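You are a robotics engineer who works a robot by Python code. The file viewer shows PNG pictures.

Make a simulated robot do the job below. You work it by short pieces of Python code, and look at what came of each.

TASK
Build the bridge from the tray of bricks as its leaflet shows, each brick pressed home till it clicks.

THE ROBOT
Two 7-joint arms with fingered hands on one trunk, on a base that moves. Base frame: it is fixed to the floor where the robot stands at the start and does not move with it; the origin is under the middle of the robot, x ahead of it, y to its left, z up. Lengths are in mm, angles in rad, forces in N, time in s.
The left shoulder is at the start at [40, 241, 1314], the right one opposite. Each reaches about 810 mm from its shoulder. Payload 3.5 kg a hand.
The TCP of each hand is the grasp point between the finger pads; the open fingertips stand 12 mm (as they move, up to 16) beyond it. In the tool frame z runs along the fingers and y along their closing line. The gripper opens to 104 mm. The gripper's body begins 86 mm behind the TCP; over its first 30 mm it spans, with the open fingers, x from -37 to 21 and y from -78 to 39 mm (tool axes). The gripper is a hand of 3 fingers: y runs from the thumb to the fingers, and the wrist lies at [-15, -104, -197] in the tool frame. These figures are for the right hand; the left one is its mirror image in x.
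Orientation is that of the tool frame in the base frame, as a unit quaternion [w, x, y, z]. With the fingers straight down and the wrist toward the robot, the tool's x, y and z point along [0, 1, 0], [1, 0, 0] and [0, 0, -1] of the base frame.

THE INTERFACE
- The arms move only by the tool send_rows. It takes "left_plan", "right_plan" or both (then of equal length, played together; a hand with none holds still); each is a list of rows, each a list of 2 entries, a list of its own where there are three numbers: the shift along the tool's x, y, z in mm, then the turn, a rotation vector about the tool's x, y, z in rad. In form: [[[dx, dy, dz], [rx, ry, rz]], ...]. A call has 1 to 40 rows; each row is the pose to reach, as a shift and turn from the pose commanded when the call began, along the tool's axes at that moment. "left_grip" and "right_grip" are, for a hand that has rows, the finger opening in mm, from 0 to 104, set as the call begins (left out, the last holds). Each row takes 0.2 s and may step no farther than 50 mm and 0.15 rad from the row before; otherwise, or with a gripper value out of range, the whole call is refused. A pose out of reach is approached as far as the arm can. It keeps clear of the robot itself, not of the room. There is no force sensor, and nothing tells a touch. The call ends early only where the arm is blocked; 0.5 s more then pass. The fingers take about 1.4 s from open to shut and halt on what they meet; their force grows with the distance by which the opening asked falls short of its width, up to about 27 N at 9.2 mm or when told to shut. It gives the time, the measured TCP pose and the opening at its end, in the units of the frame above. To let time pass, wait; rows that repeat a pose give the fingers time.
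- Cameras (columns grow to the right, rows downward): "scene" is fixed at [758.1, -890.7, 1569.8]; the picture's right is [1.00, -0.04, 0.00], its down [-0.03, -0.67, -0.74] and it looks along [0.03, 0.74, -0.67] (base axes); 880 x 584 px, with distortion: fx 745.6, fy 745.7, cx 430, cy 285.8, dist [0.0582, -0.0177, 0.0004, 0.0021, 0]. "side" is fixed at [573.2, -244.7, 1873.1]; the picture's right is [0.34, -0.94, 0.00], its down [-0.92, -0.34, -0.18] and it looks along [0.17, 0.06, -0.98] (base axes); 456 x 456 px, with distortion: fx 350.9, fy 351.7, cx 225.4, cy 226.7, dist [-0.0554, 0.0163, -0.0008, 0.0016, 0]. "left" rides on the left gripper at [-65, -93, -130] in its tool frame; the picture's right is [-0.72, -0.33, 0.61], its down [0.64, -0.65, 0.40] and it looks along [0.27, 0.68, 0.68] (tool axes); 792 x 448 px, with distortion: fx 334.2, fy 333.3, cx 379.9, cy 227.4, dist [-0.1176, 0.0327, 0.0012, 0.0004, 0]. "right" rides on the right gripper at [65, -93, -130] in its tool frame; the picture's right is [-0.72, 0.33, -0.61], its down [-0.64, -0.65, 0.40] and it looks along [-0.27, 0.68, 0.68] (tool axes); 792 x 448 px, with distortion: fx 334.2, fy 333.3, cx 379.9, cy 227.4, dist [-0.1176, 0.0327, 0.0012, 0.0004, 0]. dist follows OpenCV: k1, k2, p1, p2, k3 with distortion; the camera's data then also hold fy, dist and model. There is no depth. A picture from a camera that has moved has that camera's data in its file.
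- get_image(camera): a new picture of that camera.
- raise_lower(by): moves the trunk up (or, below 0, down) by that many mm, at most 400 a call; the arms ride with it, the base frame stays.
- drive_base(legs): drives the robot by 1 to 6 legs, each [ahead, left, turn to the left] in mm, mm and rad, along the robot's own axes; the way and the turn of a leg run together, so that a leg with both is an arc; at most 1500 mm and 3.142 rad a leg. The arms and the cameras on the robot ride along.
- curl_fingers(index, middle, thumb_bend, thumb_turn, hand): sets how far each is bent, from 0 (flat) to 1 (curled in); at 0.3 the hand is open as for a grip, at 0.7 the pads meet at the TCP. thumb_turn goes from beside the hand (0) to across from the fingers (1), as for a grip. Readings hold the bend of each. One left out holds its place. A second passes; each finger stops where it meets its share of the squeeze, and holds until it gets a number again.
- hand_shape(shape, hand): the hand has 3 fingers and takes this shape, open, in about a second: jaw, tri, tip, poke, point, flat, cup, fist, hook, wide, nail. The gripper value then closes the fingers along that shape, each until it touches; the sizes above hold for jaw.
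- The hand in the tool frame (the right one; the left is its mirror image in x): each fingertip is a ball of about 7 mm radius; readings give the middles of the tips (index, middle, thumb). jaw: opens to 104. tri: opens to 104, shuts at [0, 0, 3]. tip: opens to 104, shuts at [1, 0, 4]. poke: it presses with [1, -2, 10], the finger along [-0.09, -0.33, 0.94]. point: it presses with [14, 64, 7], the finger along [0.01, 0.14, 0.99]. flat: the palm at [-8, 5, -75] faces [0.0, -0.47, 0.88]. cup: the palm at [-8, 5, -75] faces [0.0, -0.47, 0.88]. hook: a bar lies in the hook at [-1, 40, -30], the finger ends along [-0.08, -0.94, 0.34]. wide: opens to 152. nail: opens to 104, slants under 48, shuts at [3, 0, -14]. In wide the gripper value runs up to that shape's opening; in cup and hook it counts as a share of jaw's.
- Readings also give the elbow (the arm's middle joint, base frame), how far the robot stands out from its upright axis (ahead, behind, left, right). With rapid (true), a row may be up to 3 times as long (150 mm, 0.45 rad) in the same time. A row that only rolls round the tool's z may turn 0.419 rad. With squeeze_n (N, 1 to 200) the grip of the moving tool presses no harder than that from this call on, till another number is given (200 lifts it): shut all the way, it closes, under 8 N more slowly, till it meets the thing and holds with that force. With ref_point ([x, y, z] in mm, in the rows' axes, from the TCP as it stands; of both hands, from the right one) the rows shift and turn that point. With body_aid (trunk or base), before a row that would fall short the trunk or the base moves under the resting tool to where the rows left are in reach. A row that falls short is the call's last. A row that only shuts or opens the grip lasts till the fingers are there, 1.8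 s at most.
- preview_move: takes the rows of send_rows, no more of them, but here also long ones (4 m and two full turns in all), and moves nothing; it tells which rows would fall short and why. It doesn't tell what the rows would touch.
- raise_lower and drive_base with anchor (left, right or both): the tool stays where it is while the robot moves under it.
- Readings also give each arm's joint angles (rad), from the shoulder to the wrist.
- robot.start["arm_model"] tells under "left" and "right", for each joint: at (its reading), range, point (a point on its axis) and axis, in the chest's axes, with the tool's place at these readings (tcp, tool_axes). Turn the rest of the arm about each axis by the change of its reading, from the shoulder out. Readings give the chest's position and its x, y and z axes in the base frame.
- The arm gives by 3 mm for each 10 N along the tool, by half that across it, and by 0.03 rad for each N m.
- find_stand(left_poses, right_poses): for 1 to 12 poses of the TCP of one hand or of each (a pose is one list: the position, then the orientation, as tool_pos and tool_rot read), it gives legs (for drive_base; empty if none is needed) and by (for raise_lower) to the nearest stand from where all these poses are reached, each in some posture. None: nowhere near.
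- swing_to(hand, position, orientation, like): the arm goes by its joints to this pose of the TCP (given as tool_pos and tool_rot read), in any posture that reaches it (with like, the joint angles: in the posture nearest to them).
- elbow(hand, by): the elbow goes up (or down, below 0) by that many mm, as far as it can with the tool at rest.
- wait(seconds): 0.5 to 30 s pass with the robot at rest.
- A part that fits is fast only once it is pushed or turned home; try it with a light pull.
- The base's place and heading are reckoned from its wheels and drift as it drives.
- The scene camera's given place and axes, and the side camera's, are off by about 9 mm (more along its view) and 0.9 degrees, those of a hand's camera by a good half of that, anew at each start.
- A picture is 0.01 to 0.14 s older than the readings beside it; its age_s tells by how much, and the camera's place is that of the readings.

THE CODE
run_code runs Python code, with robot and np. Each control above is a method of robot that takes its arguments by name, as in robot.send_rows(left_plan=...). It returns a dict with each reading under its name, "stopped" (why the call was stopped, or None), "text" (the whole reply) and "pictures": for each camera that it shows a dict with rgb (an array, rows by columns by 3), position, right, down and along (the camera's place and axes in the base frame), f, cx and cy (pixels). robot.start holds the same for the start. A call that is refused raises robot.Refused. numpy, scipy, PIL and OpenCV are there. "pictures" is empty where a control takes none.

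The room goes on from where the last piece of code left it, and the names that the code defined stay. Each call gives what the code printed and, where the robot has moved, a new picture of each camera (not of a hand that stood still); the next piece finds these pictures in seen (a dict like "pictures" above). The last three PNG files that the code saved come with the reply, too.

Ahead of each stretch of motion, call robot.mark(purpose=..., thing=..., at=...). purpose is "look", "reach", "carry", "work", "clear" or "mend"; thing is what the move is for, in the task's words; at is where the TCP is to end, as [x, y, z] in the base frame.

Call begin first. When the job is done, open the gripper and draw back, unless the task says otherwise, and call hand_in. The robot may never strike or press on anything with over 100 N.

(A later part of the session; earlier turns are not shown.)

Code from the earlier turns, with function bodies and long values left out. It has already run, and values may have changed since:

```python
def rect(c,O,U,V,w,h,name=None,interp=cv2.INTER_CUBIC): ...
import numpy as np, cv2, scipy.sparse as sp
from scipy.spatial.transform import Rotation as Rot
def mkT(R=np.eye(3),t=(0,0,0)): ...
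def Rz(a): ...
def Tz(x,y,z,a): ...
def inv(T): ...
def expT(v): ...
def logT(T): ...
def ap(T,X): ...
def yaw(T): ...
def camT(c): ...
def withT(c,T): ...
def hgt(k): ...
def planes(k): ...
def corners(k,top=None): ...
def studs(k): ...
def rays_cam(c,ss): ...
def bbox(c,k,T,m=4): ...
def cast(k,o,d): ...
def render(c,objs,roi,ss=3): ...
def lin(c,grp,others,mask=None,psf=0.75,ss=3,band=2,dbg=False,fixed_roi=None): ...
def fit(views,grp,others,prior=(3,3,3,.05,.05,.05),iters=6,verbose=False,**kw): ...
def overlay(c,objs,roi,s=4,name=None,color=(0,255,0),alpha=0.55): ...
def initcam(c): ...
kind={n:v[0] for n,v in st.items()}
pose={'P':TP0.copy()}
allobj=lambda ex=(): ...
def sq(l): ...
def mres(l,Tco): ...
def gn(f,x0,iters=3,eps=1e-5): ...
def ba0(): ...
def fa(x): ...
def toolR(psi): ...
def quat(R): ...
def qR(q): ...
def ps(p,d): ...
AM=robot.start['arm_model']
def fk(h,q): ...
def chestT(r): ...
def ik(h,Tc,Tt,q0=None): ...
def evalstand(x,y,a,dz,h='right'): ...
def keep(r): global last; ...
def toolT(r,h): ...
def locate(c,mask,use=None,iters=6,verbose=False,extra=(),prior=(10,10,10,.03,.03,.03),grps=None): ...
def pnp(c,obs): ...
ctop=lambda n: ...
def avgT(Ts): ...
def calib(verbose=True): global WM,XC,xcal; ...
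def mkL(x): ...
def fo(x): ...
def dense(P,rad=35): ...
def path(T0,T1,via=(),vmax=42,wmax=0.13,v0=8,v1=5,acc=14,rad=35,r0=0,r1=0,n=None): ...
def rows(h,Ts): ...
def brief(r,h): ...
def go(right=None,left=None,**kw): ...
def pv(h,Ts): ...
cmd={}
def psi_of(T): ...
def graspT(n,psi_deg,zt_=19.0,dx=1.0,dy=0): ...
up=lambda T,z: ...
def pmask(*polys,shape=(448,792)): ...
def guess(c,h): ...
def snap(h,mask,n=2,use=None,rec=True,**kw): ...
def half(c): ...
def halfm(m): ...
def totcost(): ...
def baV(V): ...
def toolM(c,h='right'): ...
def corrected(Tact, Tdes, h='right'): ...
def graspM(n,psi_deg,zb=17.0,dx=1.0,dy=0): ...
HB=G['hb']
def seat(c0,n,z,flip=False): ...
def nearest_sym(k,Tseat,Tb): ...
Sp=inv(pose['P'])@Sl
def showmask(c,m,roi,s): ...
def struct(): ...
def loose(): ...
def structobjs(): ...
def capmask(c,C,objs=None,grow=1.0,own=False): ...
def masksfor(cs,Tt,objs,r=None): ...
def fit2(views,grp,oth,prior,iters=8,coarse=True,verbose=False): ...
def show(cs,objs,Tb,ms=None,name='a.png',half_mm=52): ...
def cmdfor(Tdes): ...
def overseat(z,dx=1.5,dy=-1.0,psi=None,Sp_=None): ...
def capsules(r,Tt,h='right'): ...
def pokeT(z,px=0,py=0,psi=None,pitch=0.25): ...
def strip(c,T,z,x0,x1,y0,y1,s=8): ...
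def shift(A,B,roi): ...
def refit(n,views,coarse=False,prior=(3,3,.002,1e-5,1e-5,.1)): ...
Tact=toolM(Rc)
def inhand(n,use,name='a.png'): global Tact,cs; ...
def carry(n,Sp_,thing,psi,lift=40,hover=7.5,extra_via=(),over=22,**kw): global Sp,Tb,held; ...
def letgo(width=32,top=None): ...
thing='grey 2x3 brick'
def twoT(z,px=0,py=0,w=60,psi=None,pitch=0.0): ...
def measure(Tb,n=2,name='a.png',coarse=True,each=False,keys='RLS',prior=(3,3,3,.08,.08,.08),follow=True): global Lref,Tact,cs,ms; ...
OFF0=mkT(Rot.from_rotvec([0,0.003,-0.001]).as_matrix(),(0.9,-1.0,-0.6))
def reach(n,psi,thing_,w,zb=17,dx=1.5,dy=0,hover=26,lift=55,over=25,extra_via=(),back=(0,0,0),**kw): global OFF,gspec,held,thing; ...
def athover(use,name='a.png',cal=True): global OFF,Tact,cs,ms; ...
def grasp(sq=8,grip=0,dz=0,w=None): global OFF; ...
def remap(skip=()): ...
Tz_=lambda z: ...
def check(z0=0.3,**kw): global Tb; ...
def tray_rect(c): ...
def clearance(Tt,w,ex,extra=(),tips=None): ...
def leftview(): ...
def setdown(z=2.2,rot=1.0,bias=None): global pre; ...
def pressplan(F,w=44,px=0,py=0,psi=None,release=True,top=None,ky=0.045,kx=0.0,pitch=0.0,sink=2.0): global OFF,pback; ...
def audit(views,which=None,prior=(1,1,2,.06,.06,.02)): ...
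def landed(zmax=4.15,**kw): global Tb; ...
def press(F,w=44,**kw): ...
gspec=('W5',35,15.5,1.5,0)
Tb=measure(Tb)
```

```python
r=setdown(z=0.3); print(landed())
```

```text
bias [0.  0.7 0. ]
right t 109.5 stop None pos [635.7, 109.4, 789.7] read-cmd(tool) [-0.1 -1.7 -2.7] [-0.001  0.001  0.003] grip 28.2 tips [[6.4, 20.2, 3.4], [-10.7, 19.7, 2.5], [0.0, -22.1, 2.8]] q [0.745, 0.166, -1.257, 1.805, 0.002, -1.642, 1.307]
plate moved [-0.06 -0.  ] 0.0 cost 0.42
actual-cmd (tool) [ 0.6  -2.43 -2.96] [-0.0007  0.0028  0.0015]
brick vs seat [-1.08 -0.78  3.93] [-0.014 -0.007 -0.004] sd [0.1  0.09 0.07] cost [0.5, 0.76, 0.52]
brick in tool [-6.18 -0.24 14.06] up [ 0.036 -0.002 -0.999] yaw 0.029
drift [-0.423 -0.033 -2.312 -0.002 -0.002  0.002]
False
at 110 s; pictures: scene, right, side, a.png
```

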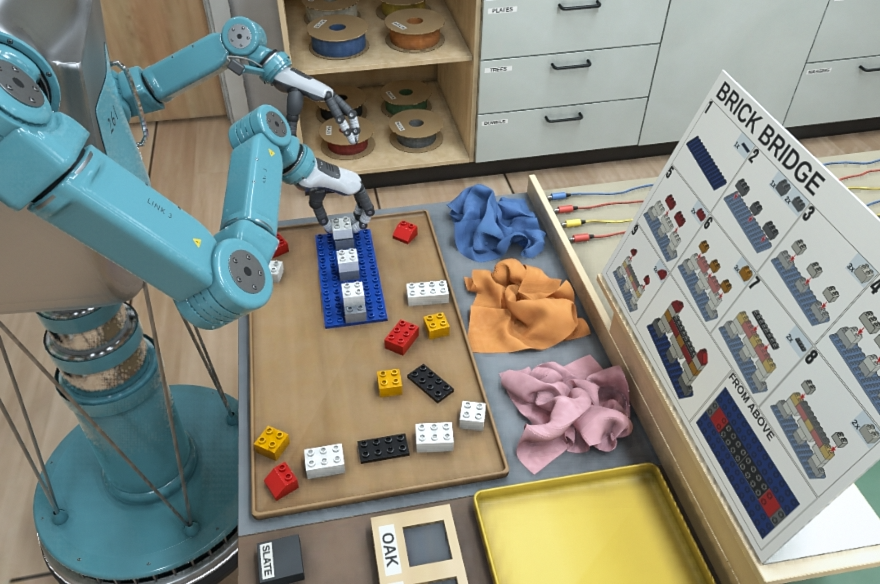

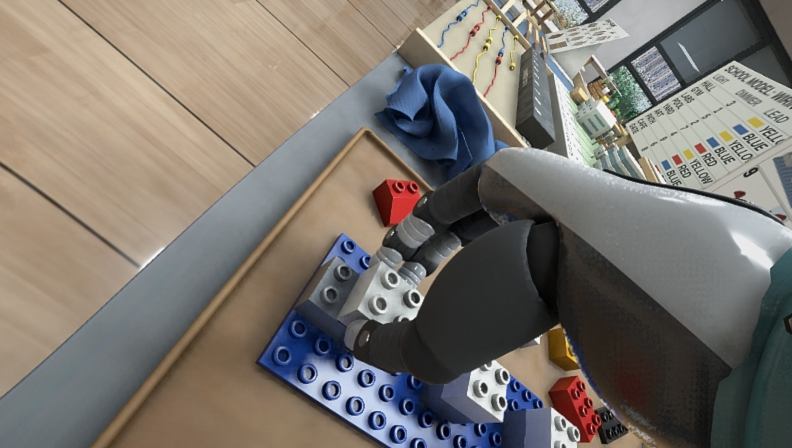

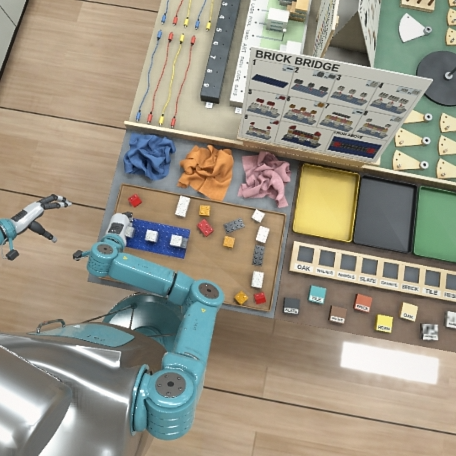

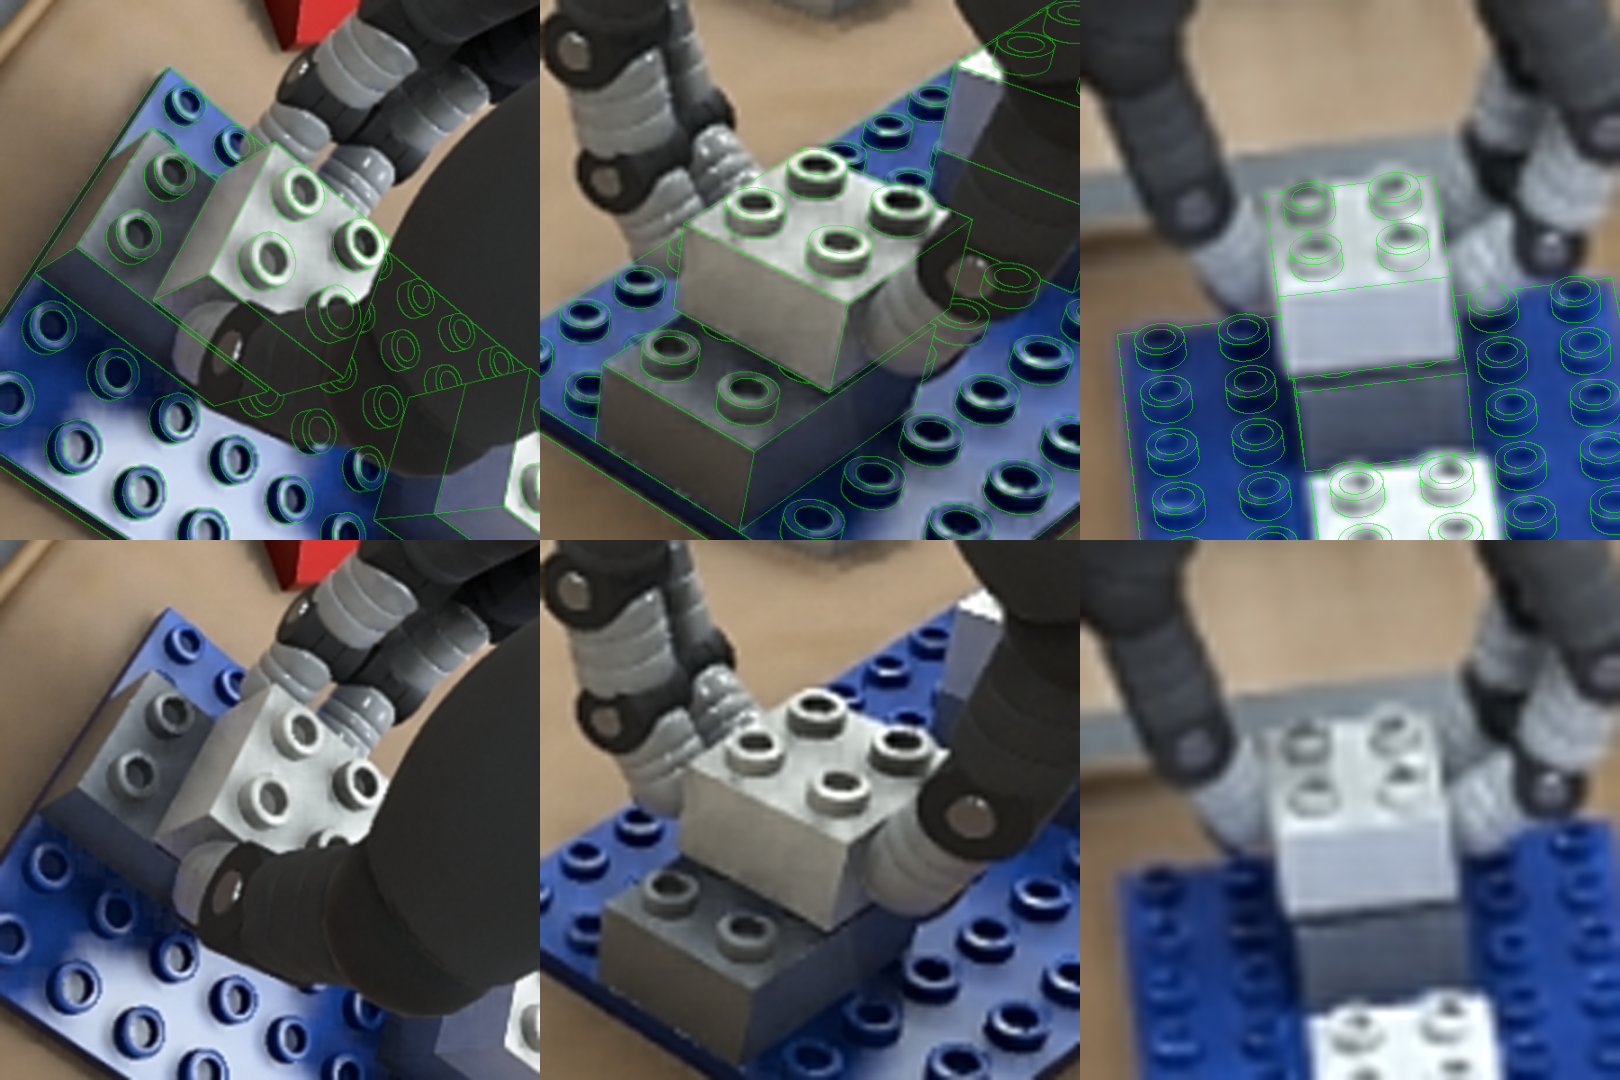

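```python
def nudge(k=1.15,rise=2.2,z=-0.3):
    global pre
    S=pose['P']@Sp; d=logT(inv(S)@Tb); pre=logT(inv(cmd['right'])@WM@Tact)
    Tbn=S@Tz(d[0]*(1-k),d[1]*(1-k),0,0)@mkT(Rot.from_rotvec([d[3],d[4],0]).as_matrix(),(0,0,d[2]))
    T=corrected(Tact,Tbn@inv(Tb)@Tact); print('shift',logT(inv(cmd['right'])@T).round(3))
    return go([up(T,rise),up(T,rise*0.7),up(T,z)])
r=nudge(); print(landed())
```

```text
shift [ 0.865  1.246  0.024  0.     0.    -0.004]
right t 110.4 stop None pos [636.7, 112.0, 789.8] read-cmd(tool) [ 1.5 -1.4 -3.1] [-0.002  0.003 -0.002] grip 27.8 tips [[5.2, 19.6, 4.0], [-10.4, 20.2, 4.2], [0.0, -22.1, 2.8]] q [0.745, 0.166, -1.258, 1.796, 0.002, -1.63, 1.302]
plate moved [0.17 0.15] 0.0014 cost 0.41
actual-cmd (tool) [ 0.82 -2.29 -1.94] [-0.0016  0.0027 -0.0018]
brick vs seat [ 0.37 -0.52  2.85] [-0.059  0.008  0.003] sd [0.11 0.1  0.08] cost [0.53, 0.81, 0.46]
brick in tool [-6.87 -0.48 13.8 ] up [ 0.08   0.015 -0.997] yaw 0.029
drift [ 0.221  0.138  1.02  -0.001 -0.    -0.003]
False
at 111 s; pictures: scene, side, a.png
```

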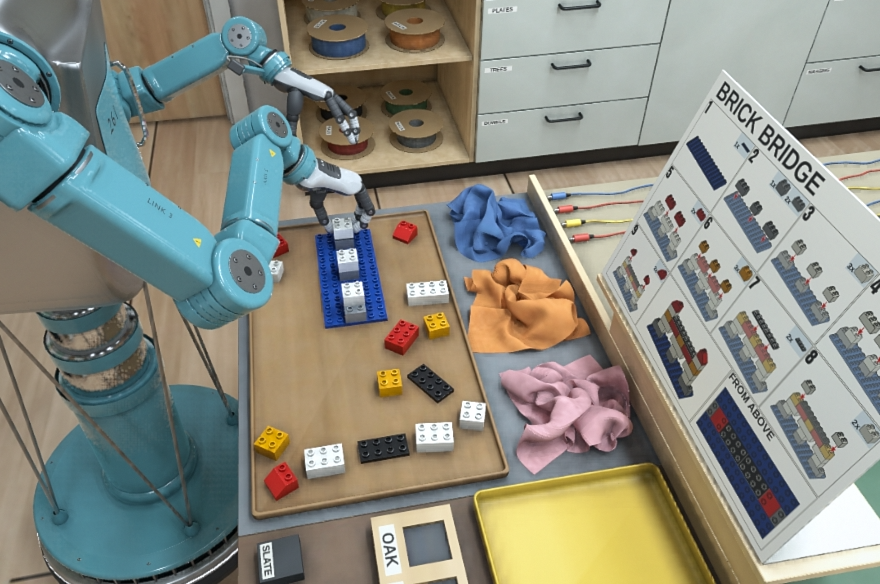

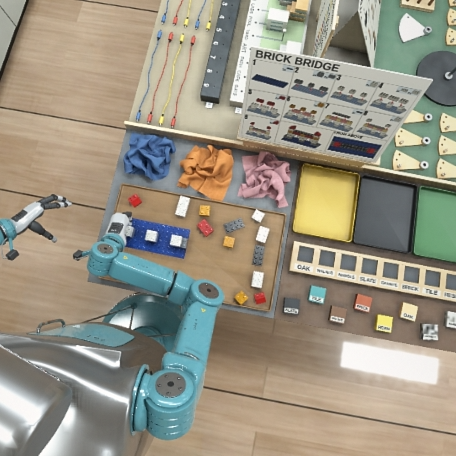

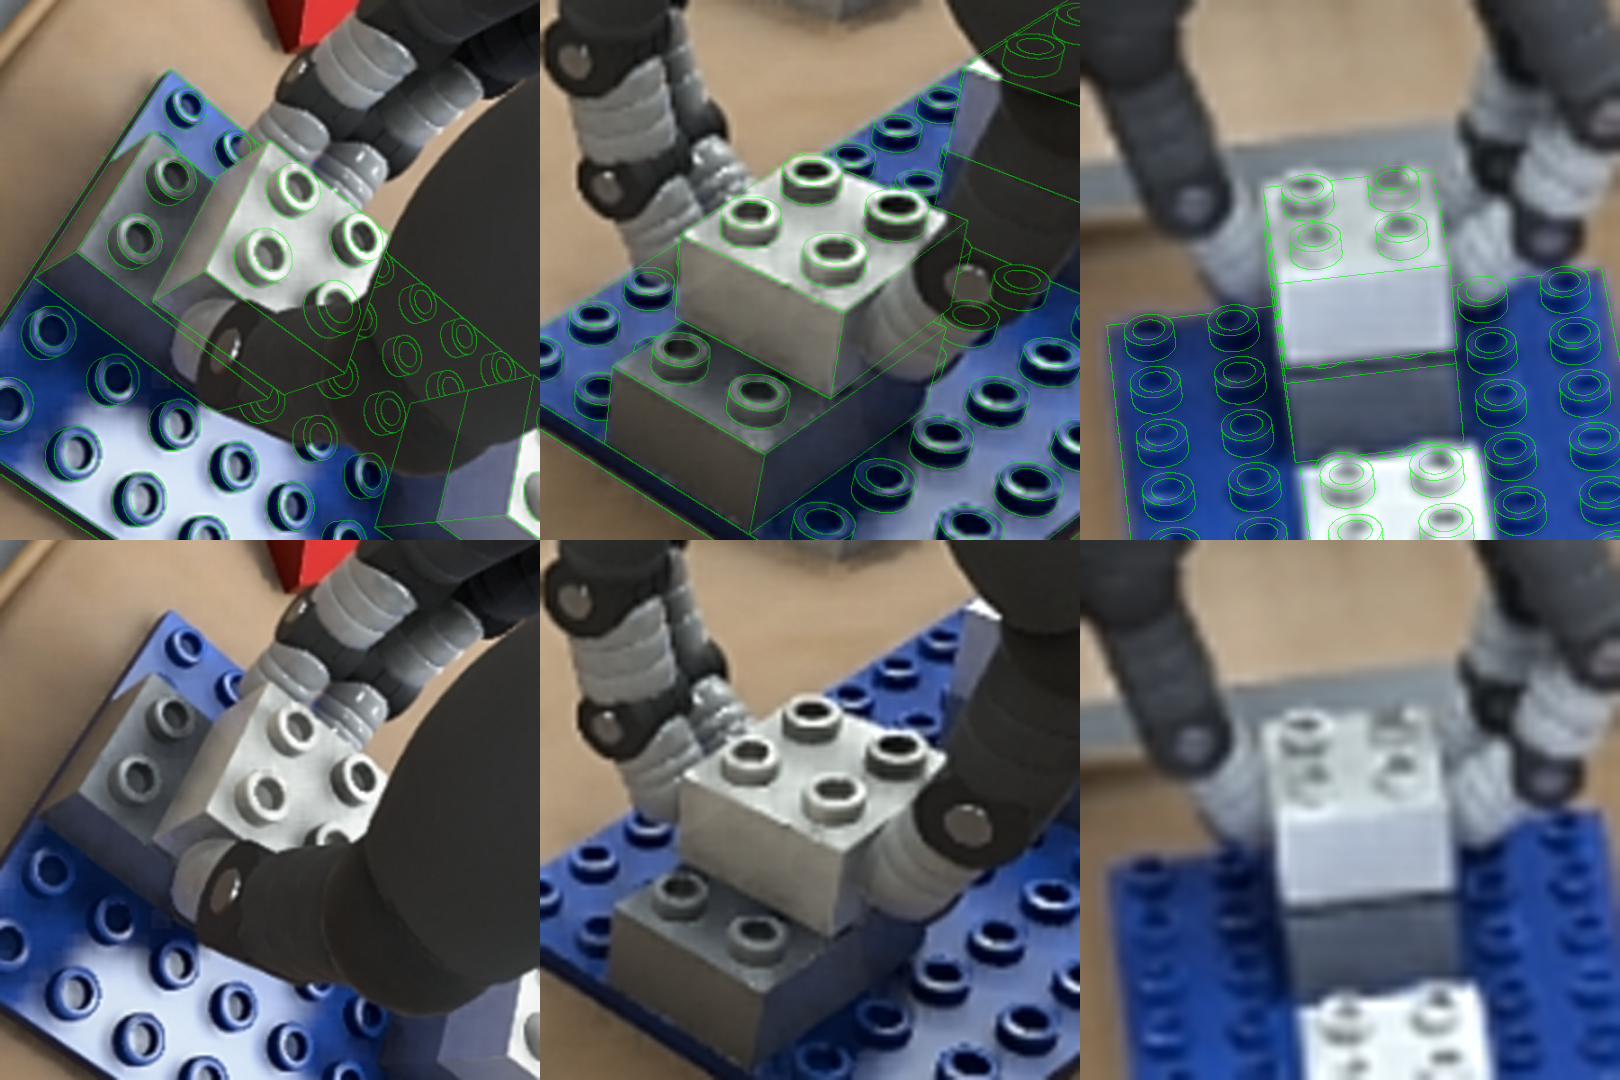

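```python
A,B=pressplan(32,px=-1,py=-1)
r=go(A,right_grip=44,squeeze_n=200)
Tb=measure(Tb,coarse=False)
```

```text
right t 112.9 stop None pos [607.6, 102.3, 810.9] read-cmd(tool) [ 1.  -2.9  0.3] [-0.004 -0.001 -0.002] grip 43.4 tips [[6.0, 29.6, 4.0], [-10.9, 29.0, 3.9], [-0.4, -30.1, 2.5]] q [0.735, 0.155, -1.285, 1.916, -0.021, -1.794, 1.333]
plate moved [0.09 0.01] -0.0001 cost 0.41
actual-cmd (tool) [ 0.59 -2.84  1.01] [-0.002   0.0004 -0.0016]
brick vs seat [ 0.22 -0.16  3.03] [-0.053 -0.005  0.004] sd [0.11 0.11 0.1 ] cost [0.93, 0.79, 0.56]
brick in tool [-1.41 28.9  35.42] up [ 0.05  -0.004 -0.999] yaw -0.003
at 113 s; pictures: scene, right, side, a.png
```

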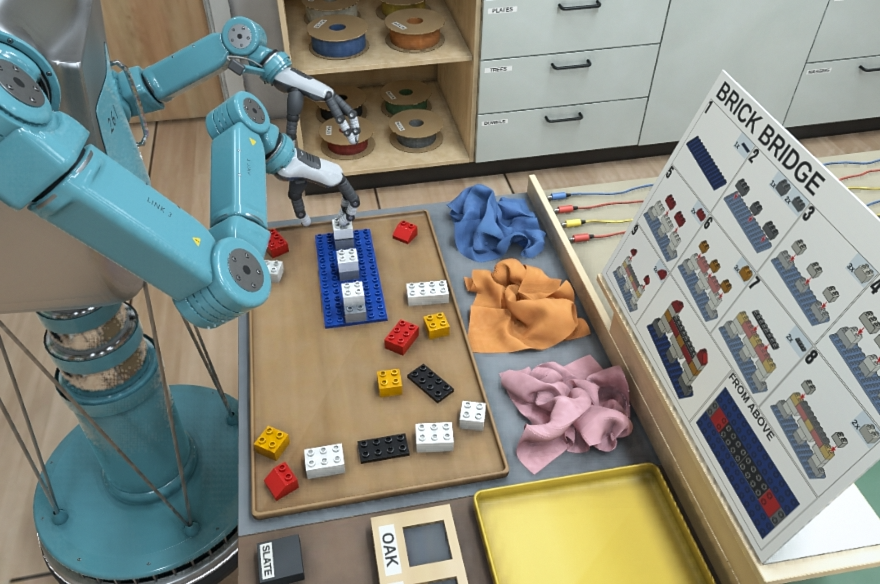

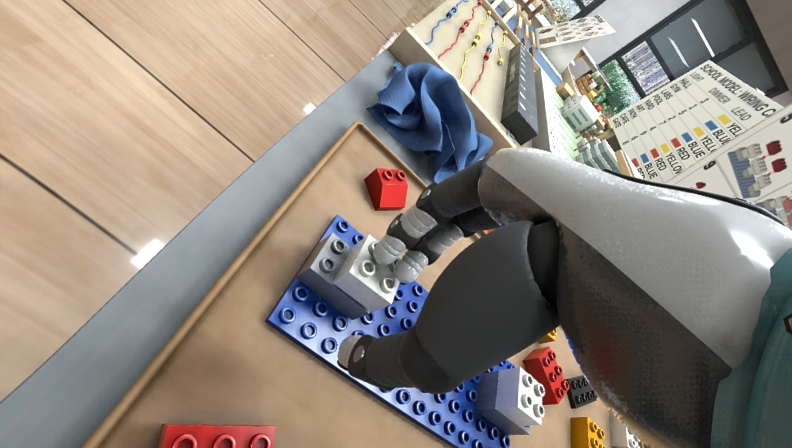

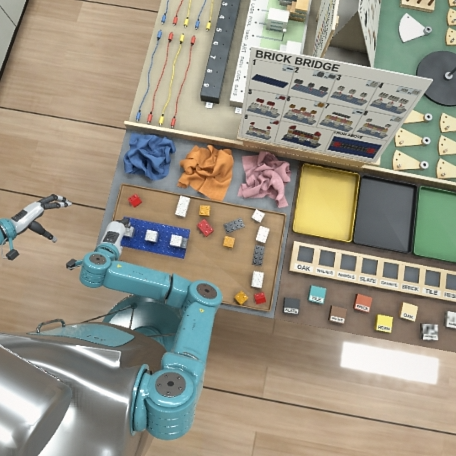

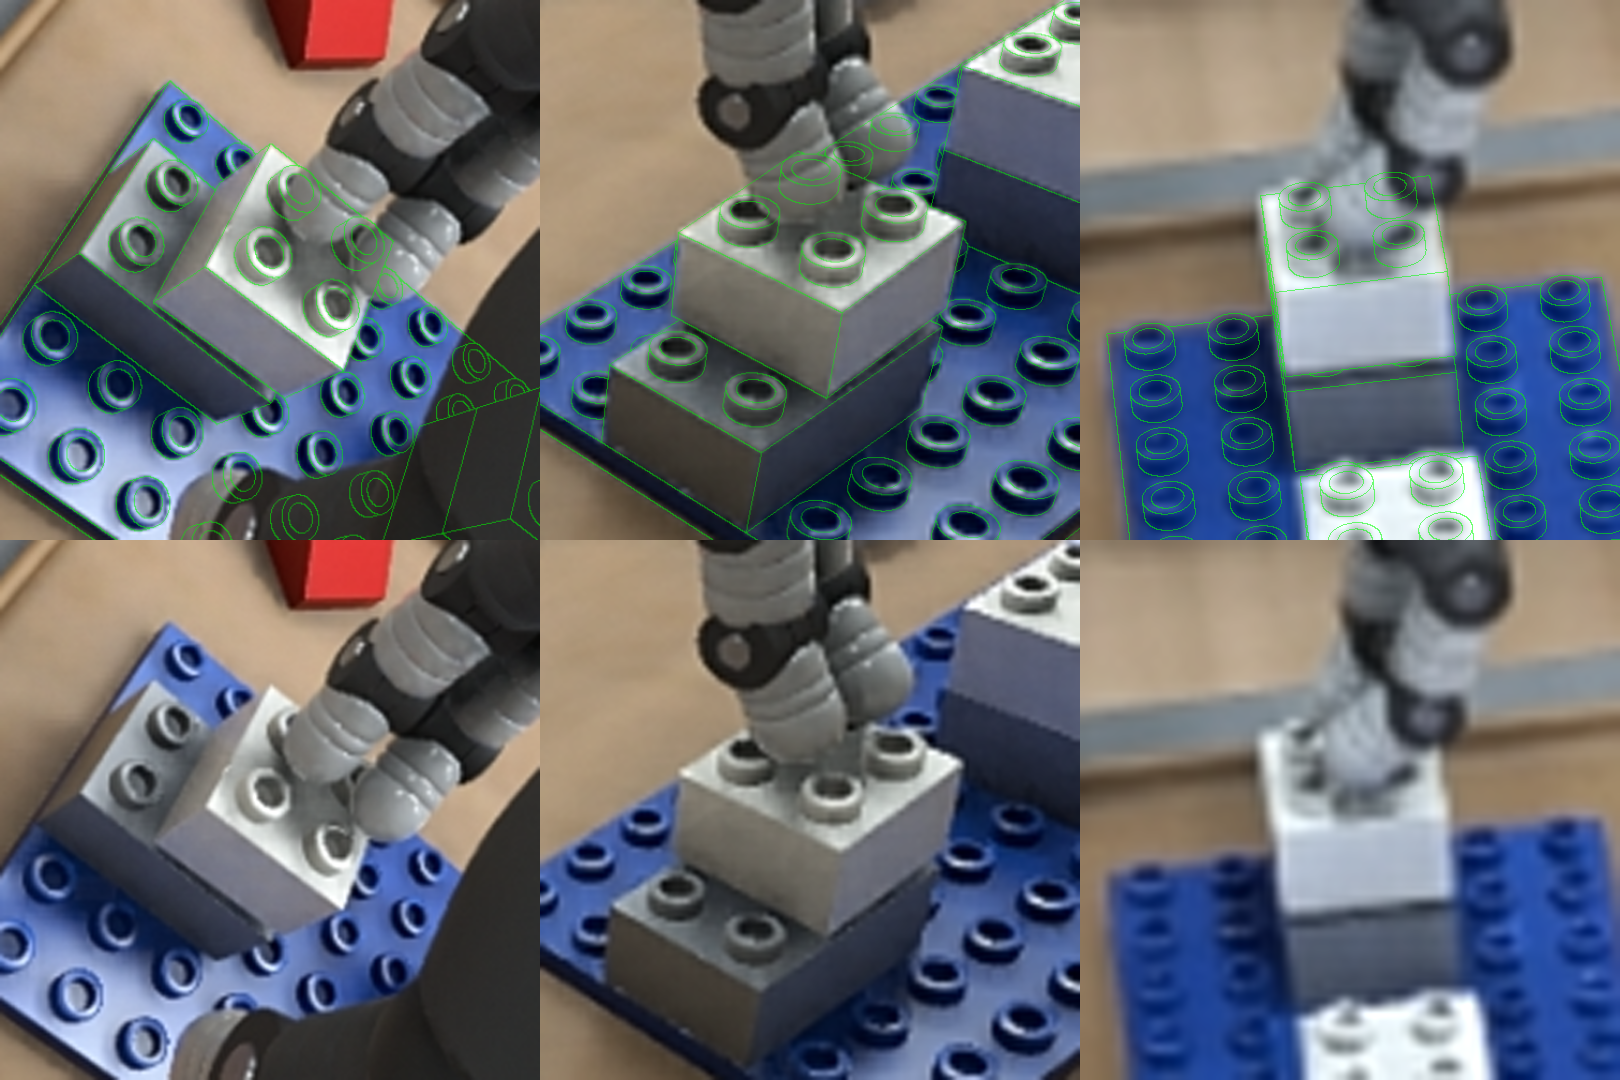

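```python
r=go(B); check()
```

```text
right t 114.2 stop None pos [608.2, 104.1, 801.8] read-cmd(tool) [ 2.6 -0.6 -8.8] [-0.027  0.003  0.004] grip 43.3 tips [[6.0, 27.0, 4.2], [-10.8, 27.3, 2.7], [-0.4, -30.1, 2.5]] q [0.721, 0.157, -1.3, 1.897, -0.059, -1.763, 1.349]
plate moved [ 0.03 -0.07] 0.0007 cost 0.42
actual-cmd (tool) [ 0.81 -1.18 -9.11] [-0.0281  0.0073  0.0025]
brick vs seat [ 0.19 -0.11  0.02] [-0.004 -0.005  0.002] sd [0.09 0.1  0.09] cost [0.65, 0.68, 0.49]
brick in tool [-1.7  27.87 31.16] up [ 0.008  0.023 -1.   ] yaw -0.006
balls in plate axes [[7.5, 1.4, 27.0], [-9.3, 1.3, 28.4]]
at 114 s; pictures: scene, right, side, a.png
```

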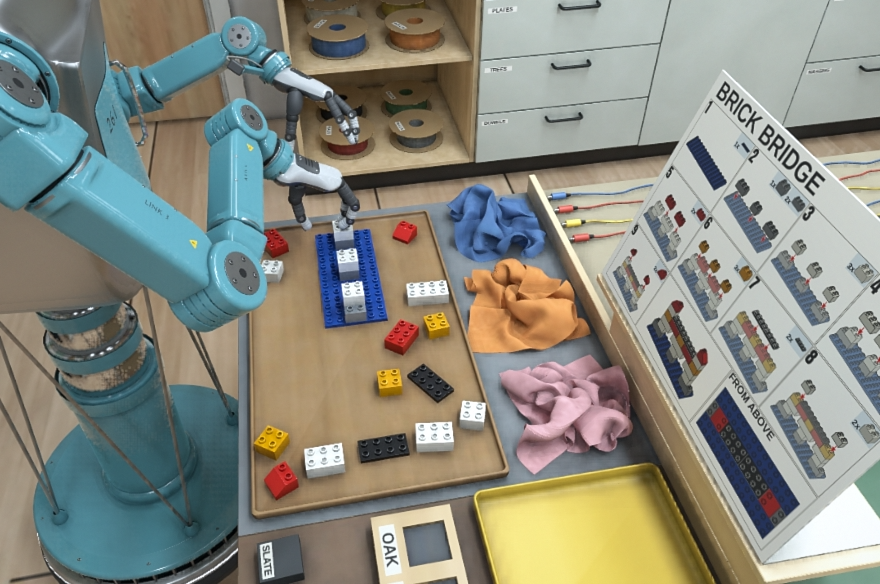

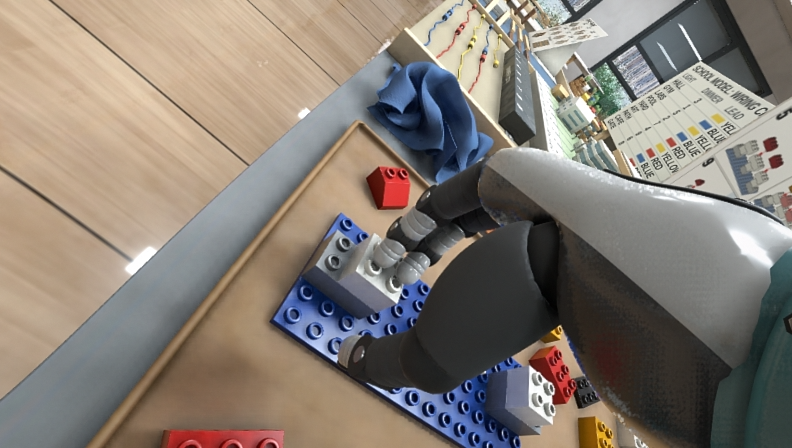

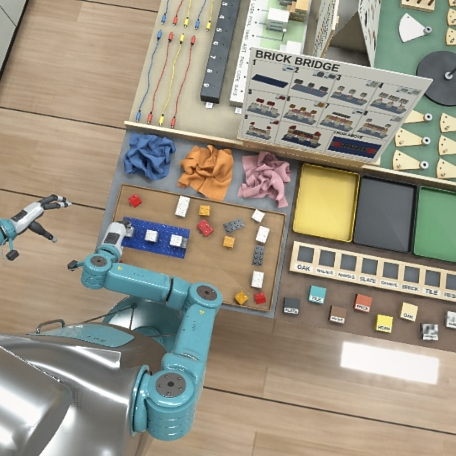

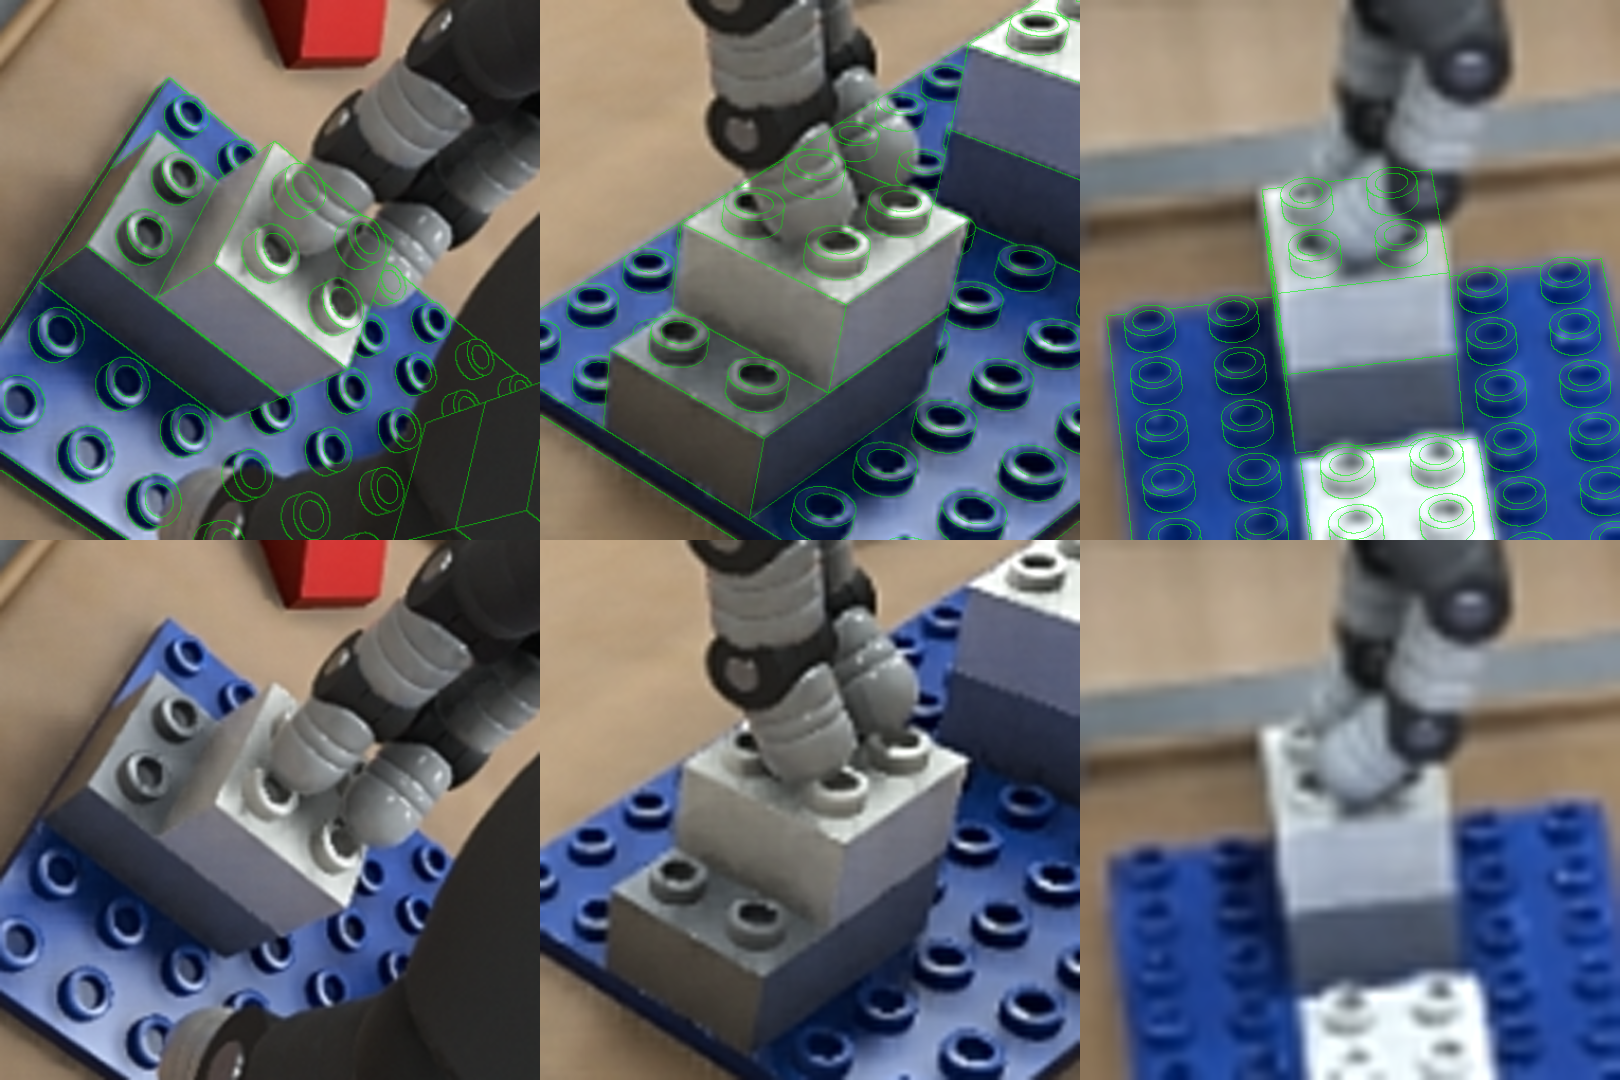

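```python
for n,psi in (('V1',91),('V2',99),('V4',95)):
    for dx in ((-6.7,9.3) if n!='V4' else (1.3,)):
        T=graspM(n,psi,15.5,dx,0); q,e,mg=ik('right',chestT(last),WM@T)
        print(n,kind[n],dx,clearance(T,42,[n,'P']),round(e,2),mg.round(2))
for nm,S in (('c1',seat(1,3,2*HB)),('c5',seat(5,4,2*HB)),('c10',seat(10,3,2*HB)),('top1',seat(1,2,5*HB)),('top6',seat(6,2,4*HB)),('top11',seat(11,2,5*HB))):
    for z,dy in ((19,0),(60,0),(40,-29)):
        T=mkT(toolR(np.radians(8)),(pose['P']@S)[:3,3]+[0,0,z])@mkT(t=(0,dy,0)); q,e,mg=ik('right',chestT(last),WM@T); print(nm,z,dy,round(e,2),q.round(2),mg.round(2))
print(np.array(AM['right']['range']).round(2).tolist())
```

```text
V1 (3, 2, 'b') -6.7 {} 0.0 [1.96 1.24 1.94 0.85 1.18 0.62 1.32]
V1 (3, 2, 'b') 9.3 {} 0.0 [1.86 1.27 2.01 0.97 1.19 0.63 1.37]
V2 (3, 2, 'b') -6.7 {} 0.0 [1.27 1.37 2.21 0.99 0.98 0.81 1.31]
V2 (3, 2, 'b') 9.3 {} 0.0 [1.14 1.36 2.33 0.94 0.98 0.82 1.31]
V4 (4, 2, 'b') 1.3 {} 0.0 [2.02 0.81 1.83 1.08 1.55 0.76 1.83]
c1 19 0 0.0 [ 0.2   0.25 -0.54  2.18 -0.14 -1.58  0.64] [1.35 0.66 2.03 0.33 2.72 0.42 2.36]
c1 60 0 0.0 [ 0.32  0.31 -0.59  2.27 -0.06 -1.75  0.71] [1.48 0.71 1.97 0.24 2.81 0.26 2.29]
c1 40 -29 0.0 [ 0.16  0.26 -0.56  2.32 -0.18 -1.68  0.65] [1.31 0.66 2.   0.2  2.69 0.32 2.36]
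c5 19 0 0.0 [ 0.36  0.18 -0.78  2.05 -0.21 -1.66  0.83] [1.51 0.58 1.78 0.46 2.65 0.35 2.17]
c5 60 0 0.0 [ 0.49  0.21 -0.84  2.13 -0.12 -1.81  0.89] [1.64 0.61 1.73 0.38 2.75 0.19 2.11]
c5 40 -29 0.0 [ 0.32  0.16 -0.81  2.18 -0.26 -1.76  0.81] [1.47 0.57 1.76 0.34 2.6  0.24 2.19]
c10 19 0 0.0 [ 0.55  0.07 -1.01  1.86 -0.19 -1.71  1.04] [1.7  0.48 1.56 0.65 2.67 0.3  1.96]
c10 60 0 0.0 [ 0.68  0.09 -1.05  1.94 -0.07 -1.85  1.1 ] [1.83 0.49 1.51 0.57 2.79 0.16 1.9 ]
c10 40 -29 0.0 [ 0.5   0.05 -1.01  1.98 -0.25 -1.82  1.01] [1.65 0.45 1.55 0.53 2.61 0.19 2.  ]
top1 19 0 0.0 [ 0.36  0.34 -0.58  2.31 -0.01 -1.8   0.72] [1.51 0.74 1.99 0.2  2.85 0.2  2.28]
top1 60 0 0.0 [ 0.49  0.35 -0.59  2.37  0.08 -1.96  0.75] [1.64 0.75 1.98 0.14 2.79 0.05 2.25]
top1 40 -29 0.0 [ 0.35  0.34 -0.6   2.44 -0.03 -1.92  0.73] [1.5  0.74 1.96 0.08 2.83 0.08 2.27]
top6 19 0 0.0 [ 0.48  0.21 -0.83  2.13 -0.12 -1.81  0.88] [1.63 0.61 1.73 0.38 2.74 0.2  2.12]
top6 60 0 0.0 [ 0.62  0.22 -0.87  2.19 -0.02 -1.95  0.94] [1.77 0.63 1.7  0.32 2.85 0.06 2.06]
top6 40 -29 0.0 [ 0.42  0.15 -0.82  2.25 -0.21 -1.91  0.82] [1.57 0.56 1.74 0.27 2.65 0.09 2.19]
top11 19 0 0.0 [ 0.75  0.08 -1.09  1.94 -0.01 -1.9   1.15] [1.91 0.48 1.48 0.57 2.85 0.11 1.85]
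top11 60 0 0.0 [ 0.91  0.09 -1.13  1.99  0.15 -2.    1.24] [2.05 0.49 1.44 0.52 2.71 0.   1.76]
top11 40 -29 0.0 [ 0.61 -0.02 -1.    2.05 -0.21 -2.    0.97] [1.76 0.38 1.57 0.46 2.66 0.   2.03]
[[-1.15, 2.97], [-0.4, 2.57], [-2.57, 2.57], [0.03, 2.51], [-2.86, 2.86], [-2.01, 2.01], [-3.0, 3.0]]
at 114 s; pictures: none, as the robot has not moved
```

```python
r=reach('V2',99,'white 2x3 brick',42,zb=15.5,dx=9.0,back=np.array(pback)*2,lift=50,over=45)
athover(['V2','K2','Y3','S2'])
```

```text
17 every row is in reach
right t 118.1 stop None pos [631.1, -335.5, 786.5] read-cmd(tool) [ 1.4 -0.6  0.2] [-0.003 -0.001  0.002] grip 43.0 tips [[6.5, 28.1, 4.1], [-11.7, 28.6, 3.6], [0.9, -28.2, 2.8]] q [0.724, 1.48, -1.215, 1.649, 2.231, -0.941, -1.806]
plate moved [0.03 0.04] -0.0003 0.44
{'S1': ([-0.6, 0.1], np.float64(0.003), [0.24]), 'V2': ([0.9, 0.5], np.float64(-0.027), [0.37])}
{'V2': ([-0.0, -0.0], np.float64(-0.0), [0.55, 0.41]), 'K2': ([-0.1, 0.0], np.float64(0.0), [0.32, 0.23]), 'Y3': ([0.0, 0.1], np.float64(0.0), [0.54]), 'S2': ([0.0, -0.0], np.float64(-0.002), [0.3, 0.2])}
actual-cmd [-0.28  -1.375 -1.202  0.017  0.006  0.   ]
at 118 s; pictures: scene, right, side, a.png
```

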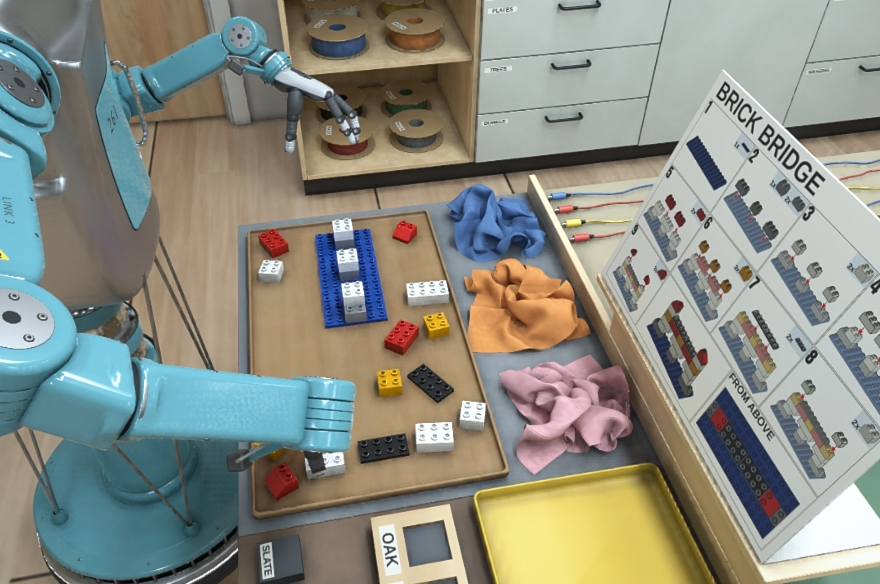

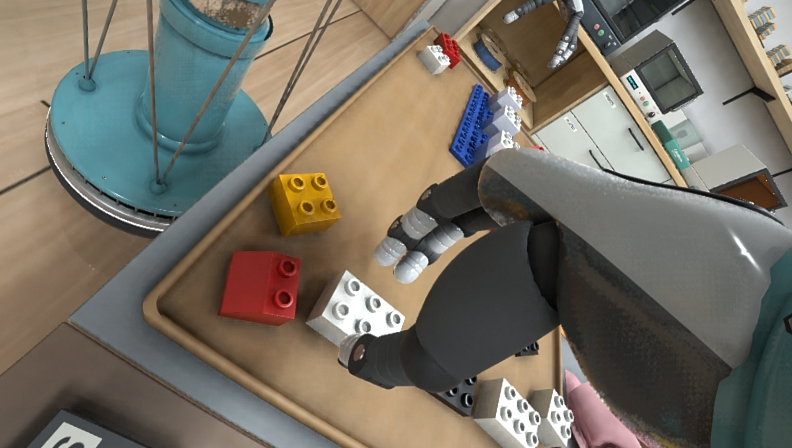

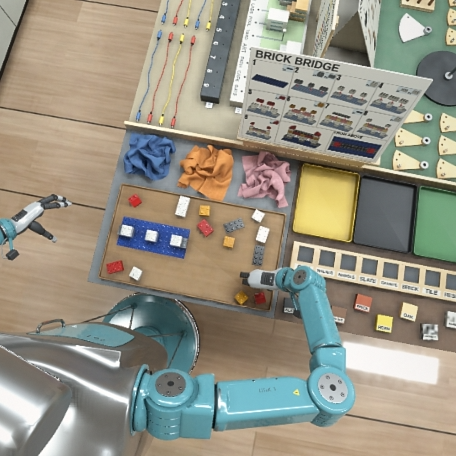

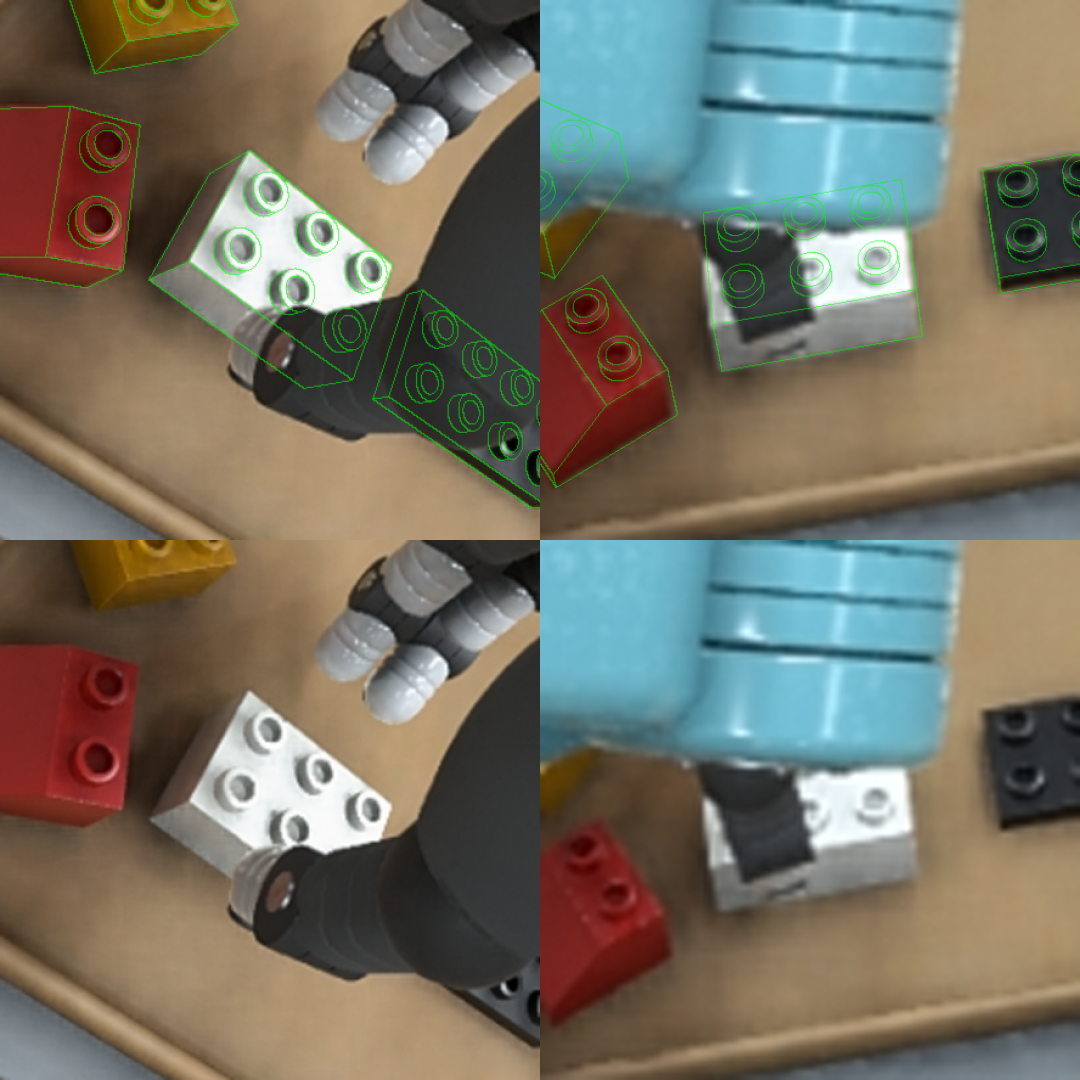

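```python
print(logT(inv(Tact)@pose['V2']).round(2), (inv(Tact)@pose['V2'])[:3,3].round(2))
r=grasp(sq=200,grip=24)
Tb,Tin=inhand('V2',['K2','Y3','S2','V1'])
```

```text
[-8.71  1.56 42.06  0.    3.14 -0.03] [-8.71  1.56 42.06]
right t 119.2 stop None pos [629.2, -334.6, 758.5] read-cmd(tool) [ 3.  -0.2  1. ] [-0.005  0.002  0.004] grip 43.0 tips [[6.5, 28.1, 4.1], [-11.7, 28.6, 3.6], [0.9, -28.2, 2.8]] q [0.689, 1.421, -1.229, 1.585, 2.232, -0.911, -1.852]
right t 120.6 stop None pos [629.4, -334.7, 758.5] read-cmd(tool) [ 2.9 -0.4  1. ] [-0.005  0.     0.004] grip 27.7 tips [[6.3, 19.4, 4.5], [-11.4, 20.6, 4.0], [0.7, -20.9, 3.6]] q [0.689, 1.421, -1.229, 1.585, 2.231, -0.911, -1.852]
actual-cmd [ 0.355 -1.36  -0.092  0.005  0.005  0.002] brick moved [-0.294  0.365  0.978 -0.01  -0.002 -0.023]
brick in tool [-9.06  0.45 12.79] up [ 0.004  0.004 -1.   ] yaw 0.02 [0.53]
at 121 s; pictures: scene, right, side, a.png
```

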